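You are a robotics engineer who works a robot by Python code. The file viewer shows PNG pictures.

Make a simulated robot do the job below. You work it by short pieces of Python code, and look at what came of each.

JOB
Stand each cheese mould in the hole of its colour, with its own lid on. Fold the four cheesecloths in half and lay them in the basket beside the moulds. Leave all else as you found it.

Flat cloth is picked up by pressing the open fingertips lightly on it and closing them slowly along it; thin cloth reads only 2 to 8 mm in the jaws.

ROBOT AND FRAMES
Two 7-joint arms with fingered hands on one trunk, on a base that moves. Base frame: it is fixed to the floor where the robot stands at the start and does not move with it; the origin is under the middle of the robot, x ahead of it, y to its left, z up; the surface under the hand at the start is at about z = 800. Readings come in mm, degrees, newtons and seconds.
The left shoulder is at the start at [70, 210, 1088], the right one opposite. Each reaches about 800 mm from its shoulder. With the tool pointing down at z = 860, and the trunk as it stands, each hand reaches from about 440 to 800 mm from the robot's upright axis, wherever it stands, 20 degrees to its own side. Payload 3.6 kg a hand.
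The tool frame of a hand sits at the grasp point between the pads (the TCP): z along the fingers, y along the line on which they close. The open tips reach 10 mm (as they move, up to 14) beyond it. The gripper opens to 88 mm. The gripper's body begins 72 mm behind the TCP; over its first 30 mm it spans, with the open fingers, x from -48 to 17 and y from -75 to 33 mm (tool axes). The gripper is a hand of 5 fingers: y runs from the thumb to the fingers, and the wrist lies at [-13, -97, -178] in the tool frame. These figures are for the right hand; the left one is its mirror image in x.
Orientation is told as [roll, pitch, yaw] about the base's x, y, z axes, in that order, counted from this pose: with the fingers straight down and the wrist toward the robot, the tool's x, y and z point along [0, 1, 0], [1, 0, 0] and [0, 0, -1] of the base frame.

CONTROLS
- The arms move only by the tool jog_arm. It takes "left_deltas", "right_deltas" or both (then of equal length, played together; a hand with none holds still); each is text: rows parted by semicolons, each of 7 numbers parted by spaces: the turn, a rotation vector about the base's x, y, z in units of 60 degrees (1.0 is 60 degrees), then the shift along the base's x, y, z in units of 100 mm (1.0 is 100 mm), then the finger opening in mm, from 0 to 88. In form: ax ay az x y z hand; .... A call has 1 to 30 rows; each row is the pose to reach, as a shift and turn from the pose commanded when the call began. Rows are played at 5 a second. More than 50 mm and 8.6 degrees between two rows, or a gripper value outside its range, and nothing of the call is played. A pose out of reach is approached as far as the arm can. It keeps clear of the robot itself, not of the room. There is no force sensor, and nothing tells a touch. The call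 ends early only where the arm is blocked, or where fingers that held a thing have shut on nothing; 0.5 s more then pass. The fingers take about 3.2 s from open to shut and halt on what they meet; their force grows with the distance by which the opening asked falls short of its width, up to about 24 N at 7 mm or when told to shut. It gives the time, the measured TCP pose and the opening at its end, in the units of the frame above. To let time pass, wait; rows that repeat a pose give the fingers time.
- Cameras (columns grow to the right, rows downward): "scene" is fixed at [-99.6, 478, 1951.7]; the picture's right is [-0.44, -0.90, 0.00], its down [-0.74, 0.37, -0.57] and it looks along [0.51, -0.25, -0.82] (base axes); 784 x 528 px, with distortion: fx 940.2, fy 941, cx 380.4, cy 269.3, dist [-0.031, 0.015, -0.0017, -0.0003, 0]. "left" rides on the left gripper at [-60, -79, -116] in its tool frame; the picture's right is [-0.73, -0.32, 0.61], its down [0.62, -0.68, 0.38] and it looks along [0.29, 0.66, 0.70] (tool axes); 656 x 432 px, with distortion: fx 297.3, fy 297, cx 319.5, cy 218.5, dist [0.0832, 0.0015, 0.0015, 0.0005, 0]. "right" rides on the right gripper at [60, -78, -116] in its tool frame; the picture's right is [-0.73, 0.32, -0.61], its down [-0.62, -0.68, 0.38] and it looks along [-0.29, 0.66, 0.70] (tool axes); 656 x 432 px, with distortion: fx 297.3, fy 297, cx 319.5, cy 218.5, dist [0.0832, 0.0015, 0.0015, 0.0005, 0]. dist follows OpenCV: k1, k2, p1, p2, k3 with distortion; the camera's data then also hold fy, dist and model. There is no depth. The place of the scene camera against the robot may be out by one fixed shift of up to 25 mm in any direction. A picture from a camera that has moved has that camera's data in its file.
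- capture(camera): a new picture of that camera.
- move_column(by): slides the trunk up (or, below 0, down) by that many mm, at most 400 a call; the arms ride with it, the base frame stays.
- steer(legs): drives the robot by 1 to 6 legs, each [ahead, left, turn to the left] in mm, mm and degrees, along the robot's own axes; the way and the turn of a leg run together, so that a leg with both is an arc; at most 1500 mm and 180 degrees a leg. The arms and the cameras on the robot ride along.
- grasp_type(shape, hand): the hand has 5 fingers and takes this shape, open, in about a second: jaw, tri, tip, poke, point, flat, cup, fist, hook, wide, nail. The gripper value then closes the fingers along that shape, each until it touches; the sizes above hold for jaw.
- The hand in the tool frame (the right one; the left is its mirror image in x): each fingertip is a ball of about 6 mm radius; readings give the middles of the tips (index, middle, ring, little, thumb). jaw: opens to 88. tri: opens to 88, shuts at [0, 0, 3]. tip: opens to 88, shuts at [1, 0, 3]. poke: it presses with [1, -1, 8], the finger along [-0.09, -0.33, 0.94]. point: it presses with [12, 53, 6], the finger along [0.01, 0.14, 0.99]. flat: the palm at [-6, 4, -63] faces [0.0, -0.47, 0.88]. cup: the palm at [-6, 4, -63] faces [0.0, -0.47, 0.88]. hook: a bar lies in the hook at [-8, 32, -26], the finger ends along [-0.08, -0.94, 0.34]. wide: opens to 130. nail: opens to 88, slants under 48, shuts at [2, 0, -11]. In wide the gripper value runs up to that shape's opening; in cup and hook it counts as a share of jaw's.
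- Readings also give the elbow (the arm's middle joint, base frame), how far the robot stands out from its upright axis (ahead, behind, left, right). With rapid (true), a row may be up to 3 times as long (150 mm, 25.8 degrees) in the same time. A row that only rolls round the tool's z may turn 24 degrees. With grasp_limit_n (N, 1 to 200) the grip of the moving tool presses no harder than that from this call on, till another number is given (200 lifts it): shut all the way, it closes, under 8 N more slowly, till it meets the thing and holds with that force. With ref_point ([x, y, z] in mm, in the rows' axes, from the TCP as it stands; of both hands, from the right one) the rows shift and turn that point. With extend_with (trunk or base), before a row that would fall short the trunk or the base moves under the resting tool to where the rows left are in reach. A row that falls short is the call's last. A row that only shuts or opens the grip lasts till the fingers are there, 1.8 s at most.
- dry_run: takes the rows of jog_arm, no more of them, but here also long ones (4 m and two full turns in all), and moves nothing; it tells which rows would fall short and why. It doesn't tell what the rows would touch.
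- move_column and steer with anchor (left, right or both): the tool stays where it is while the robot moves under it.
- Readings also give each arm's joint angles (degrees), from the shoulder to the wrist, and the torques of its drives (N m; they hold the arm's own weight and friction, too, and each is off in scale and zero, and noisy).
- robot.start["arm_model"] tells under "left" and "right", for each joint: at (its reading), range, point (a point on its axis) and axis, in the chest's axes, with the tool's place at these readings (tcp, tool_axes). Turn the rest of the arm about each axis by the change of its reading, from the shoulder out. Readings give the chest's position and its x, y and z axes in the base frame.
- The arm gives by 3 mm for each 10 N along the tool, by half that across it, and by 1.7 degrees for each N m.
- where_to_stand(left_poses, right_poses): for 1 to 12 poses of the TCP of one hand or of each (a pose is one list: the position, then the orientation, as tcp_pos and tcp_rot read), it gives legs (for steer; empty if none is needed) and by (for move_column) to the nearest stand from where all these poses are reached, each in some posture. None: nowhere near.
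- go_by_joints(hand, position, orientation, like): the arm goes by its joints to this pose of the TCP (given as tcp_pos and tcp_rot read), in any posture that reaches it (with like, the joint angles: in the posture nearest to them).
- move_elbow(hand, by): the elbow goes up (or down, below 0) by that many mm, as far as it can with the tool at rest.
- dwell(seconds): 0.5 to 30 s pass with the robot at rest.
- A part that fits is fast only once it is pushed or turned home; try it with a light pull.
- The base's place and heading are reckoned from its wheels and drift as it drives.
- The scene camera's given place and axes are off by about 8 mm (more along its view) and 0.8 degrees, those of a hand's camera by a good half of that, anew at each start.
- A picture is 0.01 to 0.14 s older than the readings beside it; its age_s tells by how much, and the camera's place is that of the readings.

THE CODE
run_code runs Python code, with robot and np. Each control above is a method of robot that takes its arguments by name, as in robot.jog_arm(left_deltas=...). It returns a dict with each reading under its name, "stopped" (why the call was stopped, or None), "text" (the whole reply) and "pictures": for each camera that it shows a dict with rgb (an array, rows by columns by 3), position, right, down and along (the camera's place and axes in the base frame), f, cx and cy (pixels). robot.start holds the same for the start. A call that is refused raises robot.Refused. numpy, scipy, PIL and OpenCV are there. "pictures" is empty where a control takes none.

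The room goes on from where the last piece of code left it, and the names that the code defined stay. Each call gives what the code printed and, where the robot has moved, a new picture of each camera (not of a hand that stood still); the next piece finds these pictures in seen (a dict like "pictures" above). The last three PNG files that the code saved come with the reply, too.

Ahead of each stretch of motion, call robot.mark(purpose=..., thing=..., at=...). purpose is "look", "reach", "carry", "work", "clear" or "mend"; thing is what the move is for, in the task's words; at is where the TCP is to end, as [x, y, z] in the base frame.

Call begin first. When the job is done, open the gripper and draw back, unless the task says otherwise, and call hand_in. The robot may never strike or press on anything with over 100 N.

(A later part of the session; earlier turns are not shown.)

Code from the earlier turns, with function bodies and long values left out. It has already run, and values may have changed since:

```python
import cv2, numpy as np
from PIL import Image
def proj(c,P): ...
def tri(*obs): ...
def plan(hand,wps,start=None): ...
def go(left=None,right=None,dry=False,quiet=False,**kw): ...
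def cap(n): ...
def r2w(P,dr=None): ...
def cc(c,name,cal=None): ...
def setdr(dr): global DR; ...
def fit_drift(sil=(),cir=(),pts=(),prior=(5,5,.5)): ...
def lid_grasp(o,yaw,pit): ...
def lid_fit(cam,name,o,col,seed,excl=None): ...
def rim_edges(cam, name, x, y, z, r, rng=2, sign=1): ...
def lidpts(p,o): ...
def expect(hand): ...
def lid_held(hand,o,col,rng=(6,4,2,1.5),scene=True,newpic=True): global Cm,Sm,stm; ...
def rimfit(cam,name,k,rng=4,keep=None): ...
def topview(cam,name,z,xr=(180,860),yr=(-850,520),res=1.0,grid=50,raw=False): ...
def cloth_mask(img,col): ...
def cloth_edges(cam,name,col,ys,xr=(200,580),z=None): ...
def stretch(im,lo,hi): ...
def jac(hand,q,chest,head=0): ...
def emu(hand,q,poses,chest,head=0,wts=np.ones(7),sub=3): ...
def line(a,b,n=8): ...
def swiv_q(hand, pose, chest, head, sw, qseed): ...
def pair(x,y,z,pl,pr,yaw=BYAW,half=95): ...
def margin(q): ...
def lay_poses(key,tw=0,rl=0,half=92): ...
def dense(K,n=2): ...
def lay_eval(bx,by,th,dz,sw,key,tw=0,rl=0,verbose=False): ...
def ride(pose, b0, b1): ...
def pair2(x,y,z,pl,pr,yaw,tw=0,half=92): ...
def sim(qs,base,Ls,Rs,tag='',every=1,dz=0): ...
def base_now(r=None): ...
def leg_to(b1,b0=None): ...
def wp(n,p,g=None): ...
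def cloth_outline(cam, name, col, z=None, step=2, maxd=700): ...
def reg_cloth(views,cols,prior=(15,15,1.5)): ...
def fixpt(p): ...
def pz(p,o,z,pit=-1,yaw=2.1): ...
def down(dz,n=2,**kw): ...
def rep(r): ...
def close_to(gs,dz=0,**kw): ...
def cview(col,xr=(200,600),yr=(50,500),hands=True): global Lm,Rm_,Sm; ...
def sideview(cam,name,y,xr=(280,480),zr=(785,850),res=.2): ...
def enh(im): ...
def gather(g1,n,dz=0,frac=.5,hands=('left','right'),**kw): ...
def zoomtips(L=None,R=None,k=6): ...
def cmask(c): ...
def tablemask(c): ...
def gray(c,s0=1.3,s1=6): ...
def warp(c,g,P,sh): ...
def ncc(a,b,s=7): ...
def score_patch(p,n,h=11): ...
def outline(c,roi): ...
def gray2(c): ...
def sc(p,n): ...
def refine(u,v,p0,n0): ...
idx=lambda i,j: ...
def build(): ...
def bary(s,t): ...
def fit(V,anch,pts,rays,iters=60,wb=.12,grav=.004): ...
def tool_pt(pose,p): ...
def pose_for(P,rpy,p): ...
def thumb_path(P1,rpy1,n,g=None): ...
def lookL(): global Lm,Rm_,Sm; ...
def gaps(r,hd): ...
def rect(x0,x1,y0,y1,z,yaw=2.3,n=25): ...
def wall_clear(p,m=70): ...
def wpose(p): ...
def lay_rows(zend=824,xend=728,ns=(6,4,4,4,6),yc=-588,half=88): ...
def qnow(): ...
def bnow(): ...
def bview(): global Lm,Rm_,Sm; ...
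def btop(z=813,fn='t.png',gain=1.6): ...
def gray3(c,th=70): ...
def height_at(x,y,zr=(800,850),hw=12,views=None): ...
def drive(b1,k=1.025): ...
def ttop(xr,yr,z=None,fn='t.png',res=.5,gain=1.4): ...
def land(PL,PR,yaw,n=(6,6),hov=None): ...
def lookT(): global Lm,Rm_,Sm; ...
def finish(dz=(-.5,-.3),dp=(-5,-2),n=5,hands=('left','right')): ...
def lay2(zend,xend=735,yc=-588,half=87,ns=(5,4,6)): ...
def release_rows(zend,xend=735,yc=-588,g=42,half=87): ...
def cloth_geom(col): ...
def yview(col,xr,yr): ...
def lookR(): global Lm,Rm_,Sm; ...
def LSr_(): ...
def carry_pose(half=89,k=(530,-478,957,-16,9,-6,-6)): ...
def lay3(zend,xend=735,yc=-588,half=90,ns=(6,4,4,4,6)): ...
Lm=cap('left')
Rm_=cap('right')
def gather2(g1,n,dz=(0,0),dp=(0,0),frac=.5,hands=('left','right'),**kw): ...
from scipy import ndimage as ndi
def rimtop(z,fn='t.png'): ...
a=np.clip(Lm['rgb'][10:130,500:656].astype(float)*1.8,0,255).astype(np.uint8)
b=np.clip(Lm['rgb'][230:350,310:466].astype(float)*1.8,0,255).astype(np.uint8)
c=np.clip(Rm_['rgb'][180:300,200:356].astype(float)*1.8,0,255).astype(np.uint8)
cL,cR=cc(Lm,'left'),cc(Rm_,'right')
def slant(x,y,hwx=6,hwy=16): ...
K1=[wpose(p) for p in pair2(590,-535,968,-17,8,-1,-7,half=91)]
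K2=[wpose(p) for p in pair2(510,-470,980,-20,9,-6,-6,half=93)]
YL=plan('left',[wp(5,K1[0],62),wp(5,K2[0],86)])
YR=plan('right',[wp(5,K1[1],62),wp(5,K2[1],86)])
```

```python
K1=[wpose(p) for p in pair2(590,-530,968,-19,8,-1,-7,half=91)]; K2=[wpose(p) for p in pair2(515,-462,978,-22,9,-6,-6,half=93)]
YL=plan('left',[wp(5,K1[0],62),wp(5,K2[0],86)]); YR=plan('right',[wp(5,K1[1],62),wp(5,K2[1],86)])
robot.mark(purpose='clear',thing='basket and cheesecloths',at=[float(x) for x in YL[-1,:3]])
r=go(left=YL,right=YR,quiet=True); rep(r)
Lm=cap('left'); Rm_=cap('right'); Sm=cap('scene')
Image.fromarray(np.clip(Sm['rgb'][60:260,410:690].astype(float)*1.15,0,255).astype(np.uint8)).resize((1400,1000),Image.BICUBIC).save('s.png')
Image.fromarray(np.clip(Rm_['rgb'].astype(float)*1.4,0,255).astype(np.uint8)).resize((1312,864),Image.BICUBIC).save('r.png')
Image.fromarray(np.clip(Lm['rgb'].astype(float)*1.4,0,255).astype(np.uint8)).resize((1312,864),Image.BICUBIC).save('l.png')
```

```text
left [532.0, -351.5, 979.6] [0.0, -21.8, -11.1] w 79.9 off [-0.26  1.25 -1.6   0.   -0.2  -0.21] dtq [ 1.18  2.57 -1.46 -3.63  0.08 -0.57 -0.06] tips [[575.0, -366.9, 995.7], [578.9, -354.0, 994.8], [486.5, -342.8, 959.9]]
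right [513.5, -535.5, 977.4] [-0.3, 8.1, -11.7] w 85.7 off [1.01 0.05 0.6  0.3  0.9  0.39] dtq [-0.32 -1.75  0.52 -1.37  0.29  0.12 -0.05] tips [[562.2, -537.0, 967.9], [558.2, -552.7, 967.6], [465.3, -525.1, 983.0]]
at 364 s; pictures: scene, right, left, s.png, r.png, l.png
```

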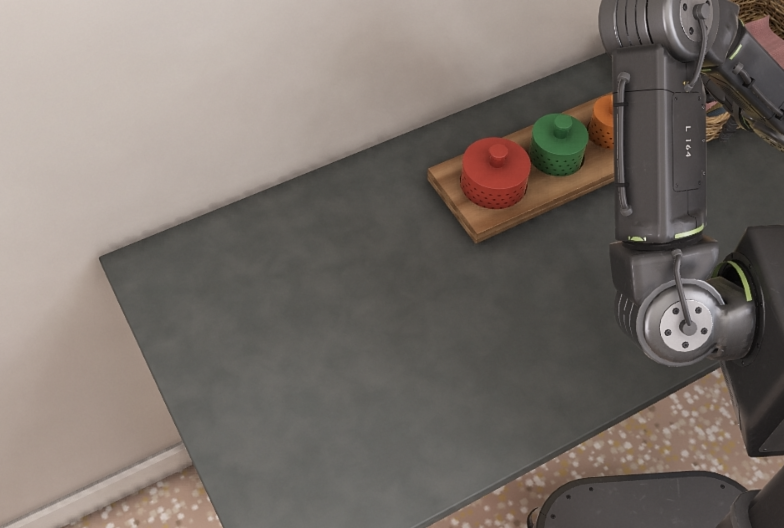

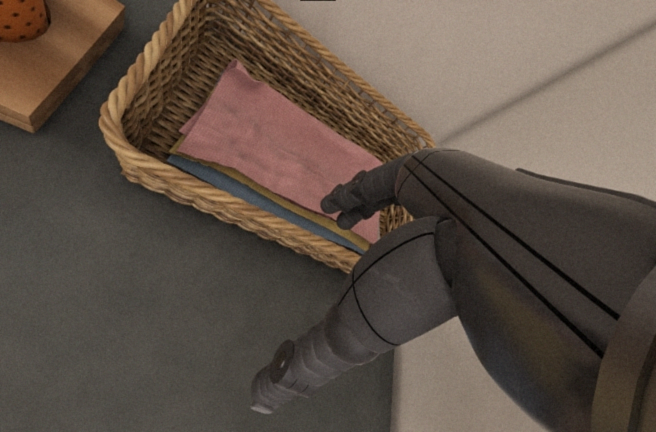

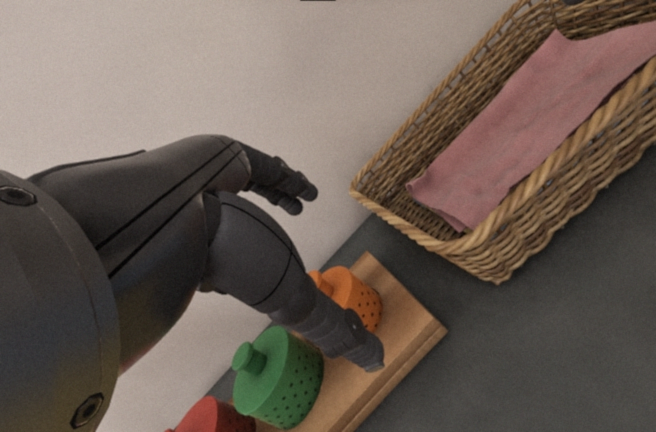

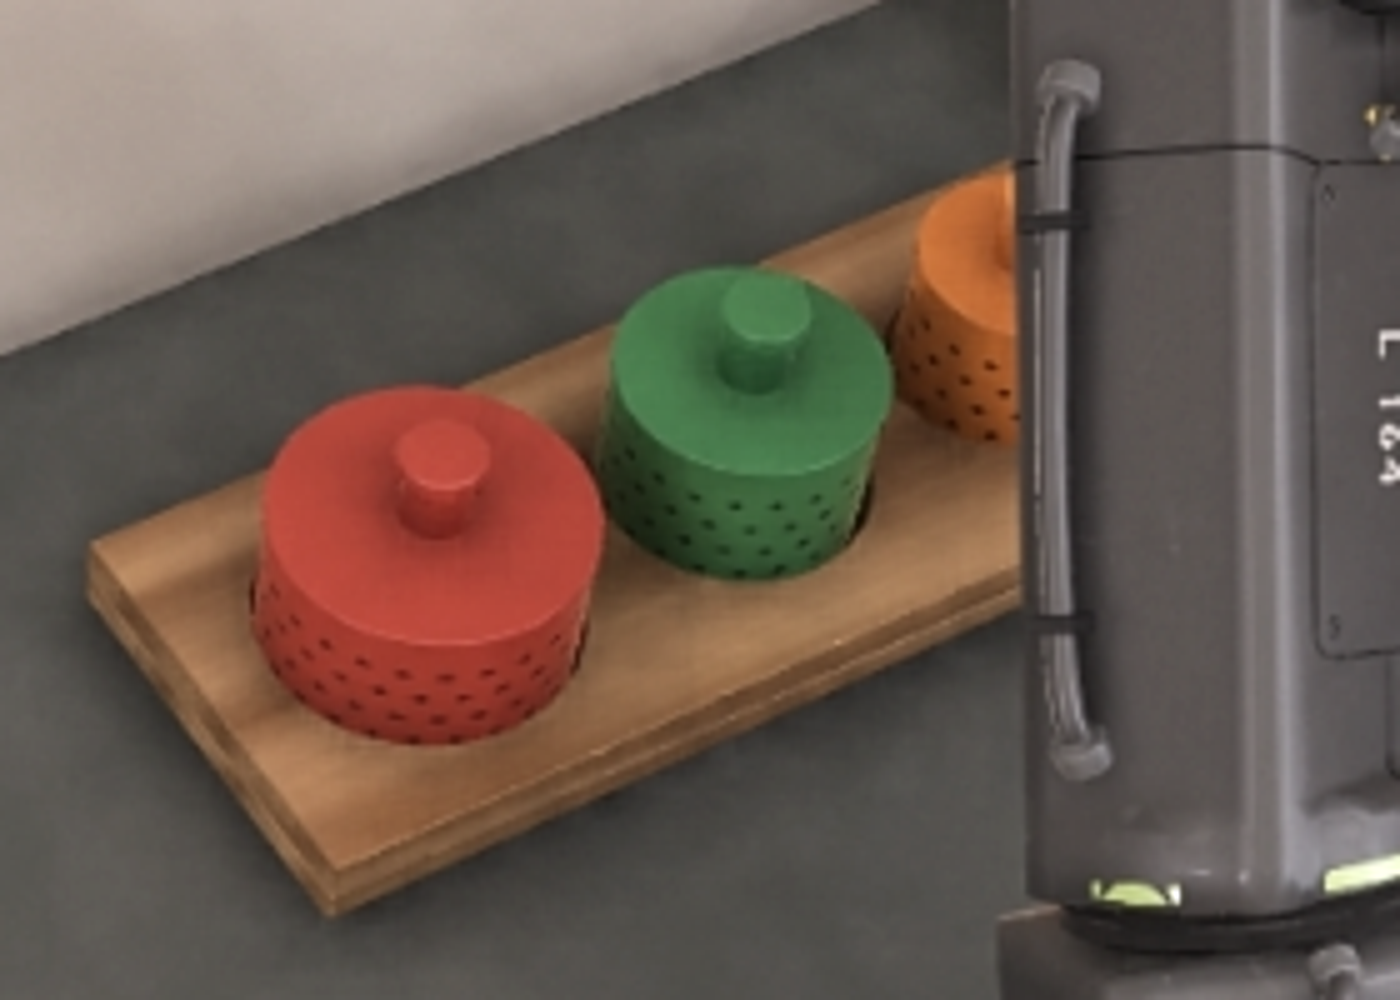

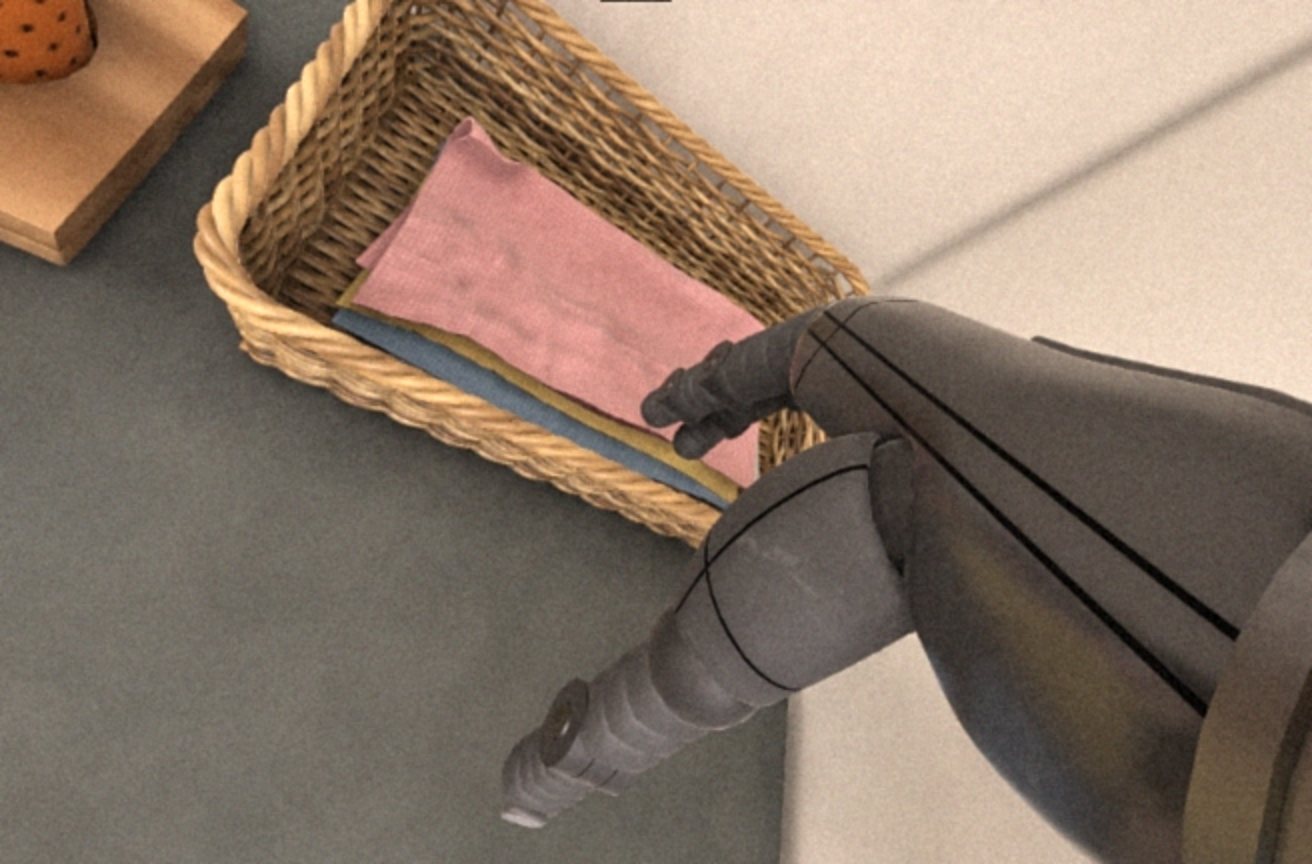

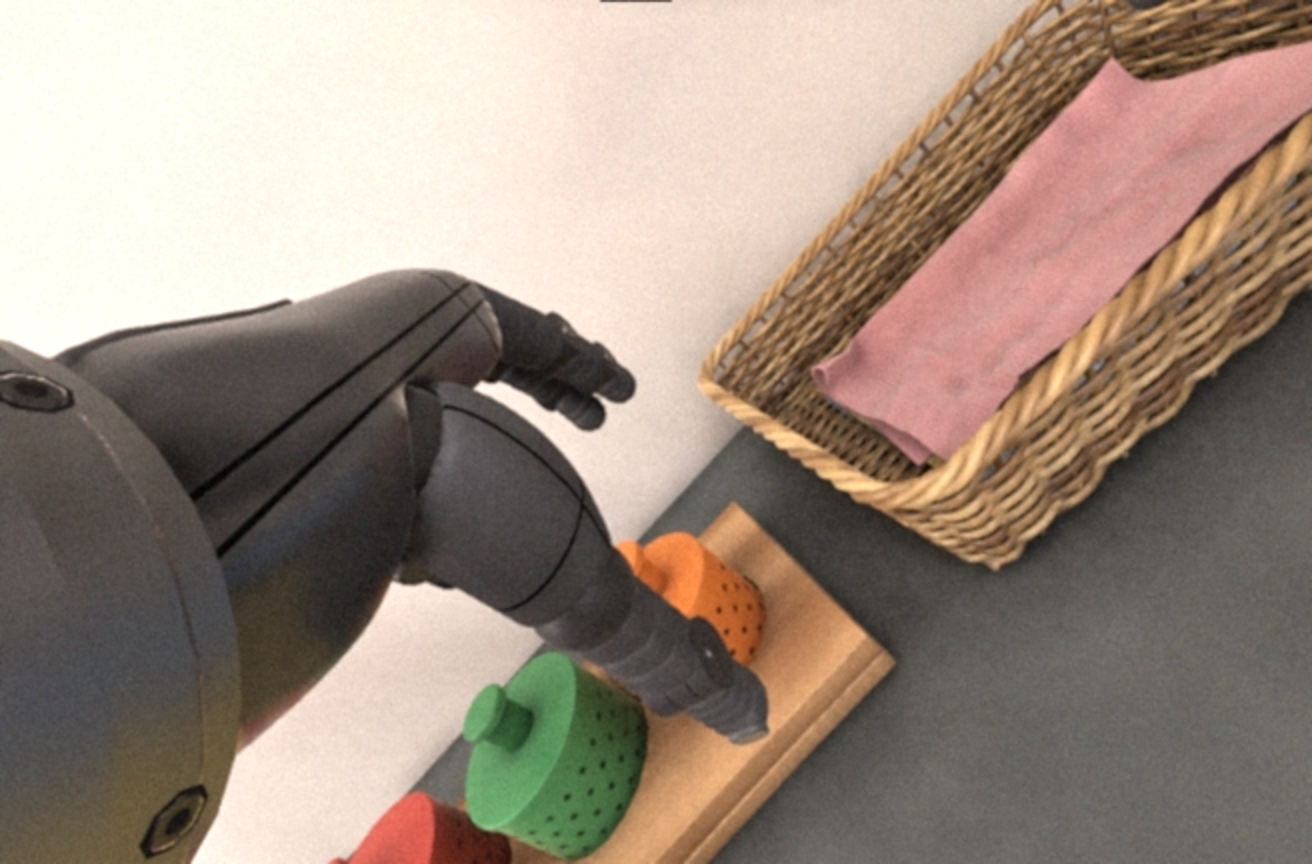

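```python
S0=robot.start['pictures']['scene']['rgb']
Image.fromarray(np.vstack([S0,Sm['rgb']])).resize((1176,1584),Image.BICUBIC).save('s.png')
```

```text
at 364 s; pictures: s.png
```

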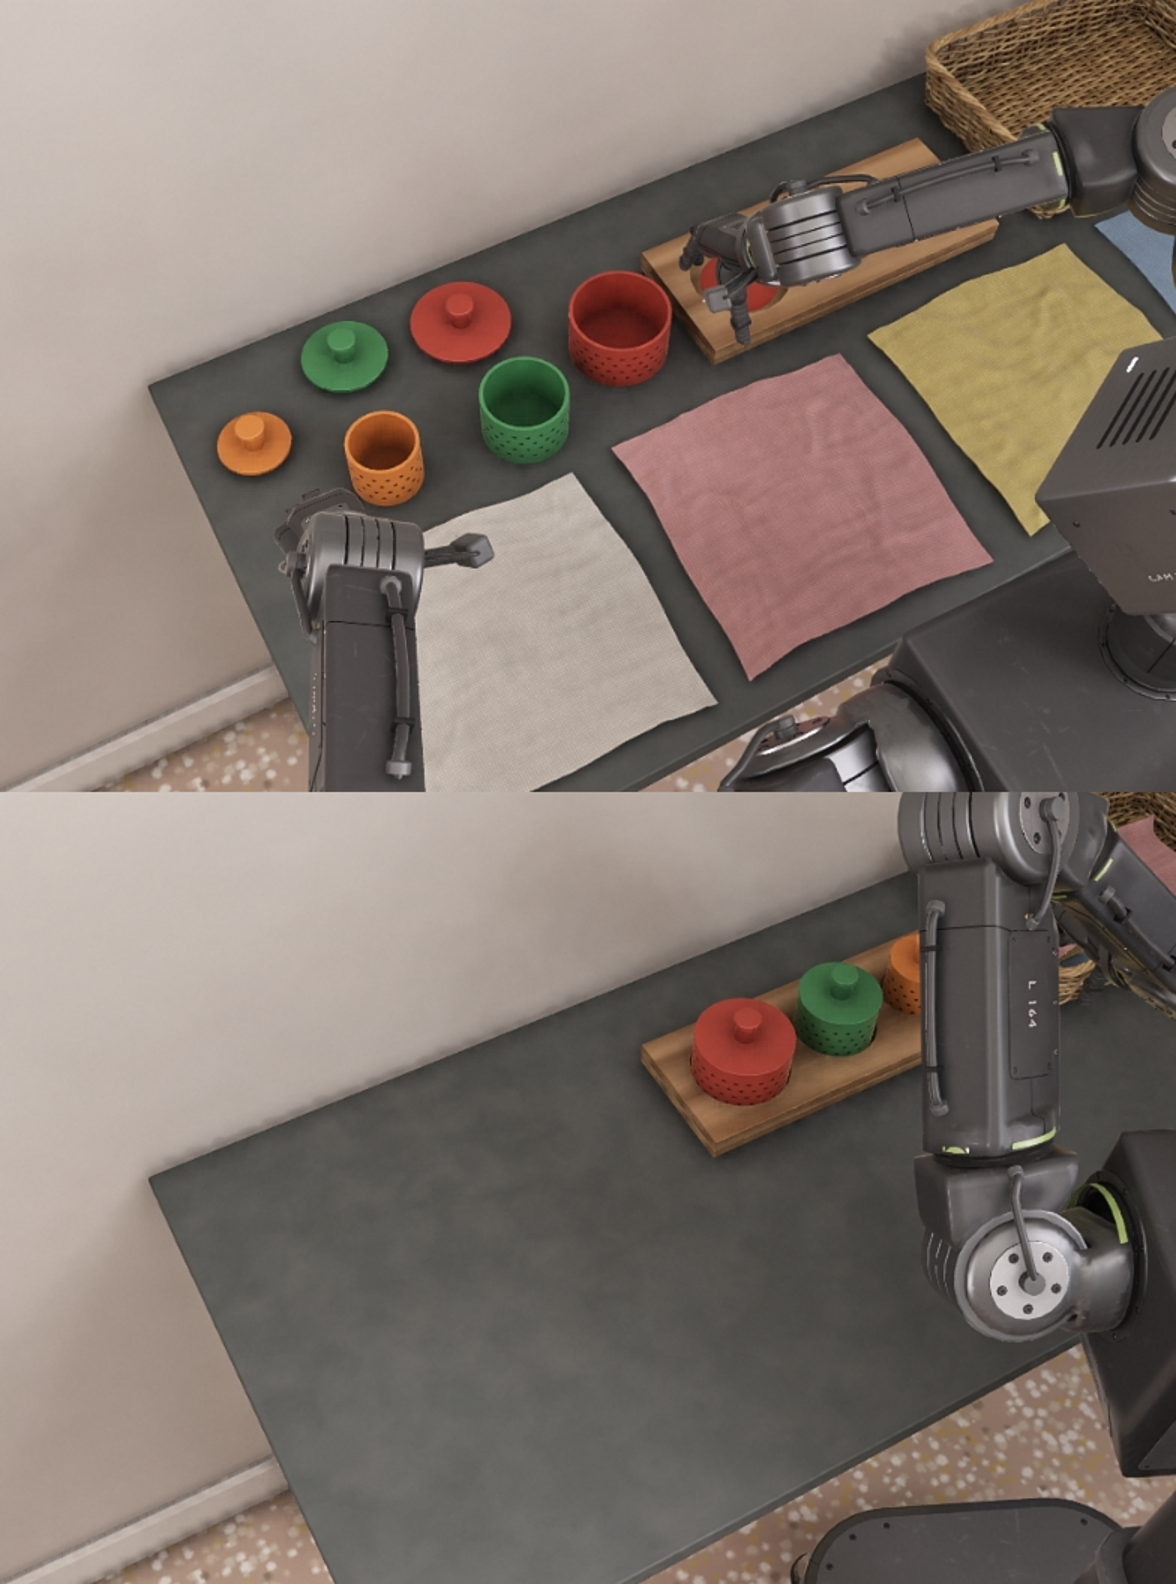

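Request:
hand_in()

```text
Handed in.
```

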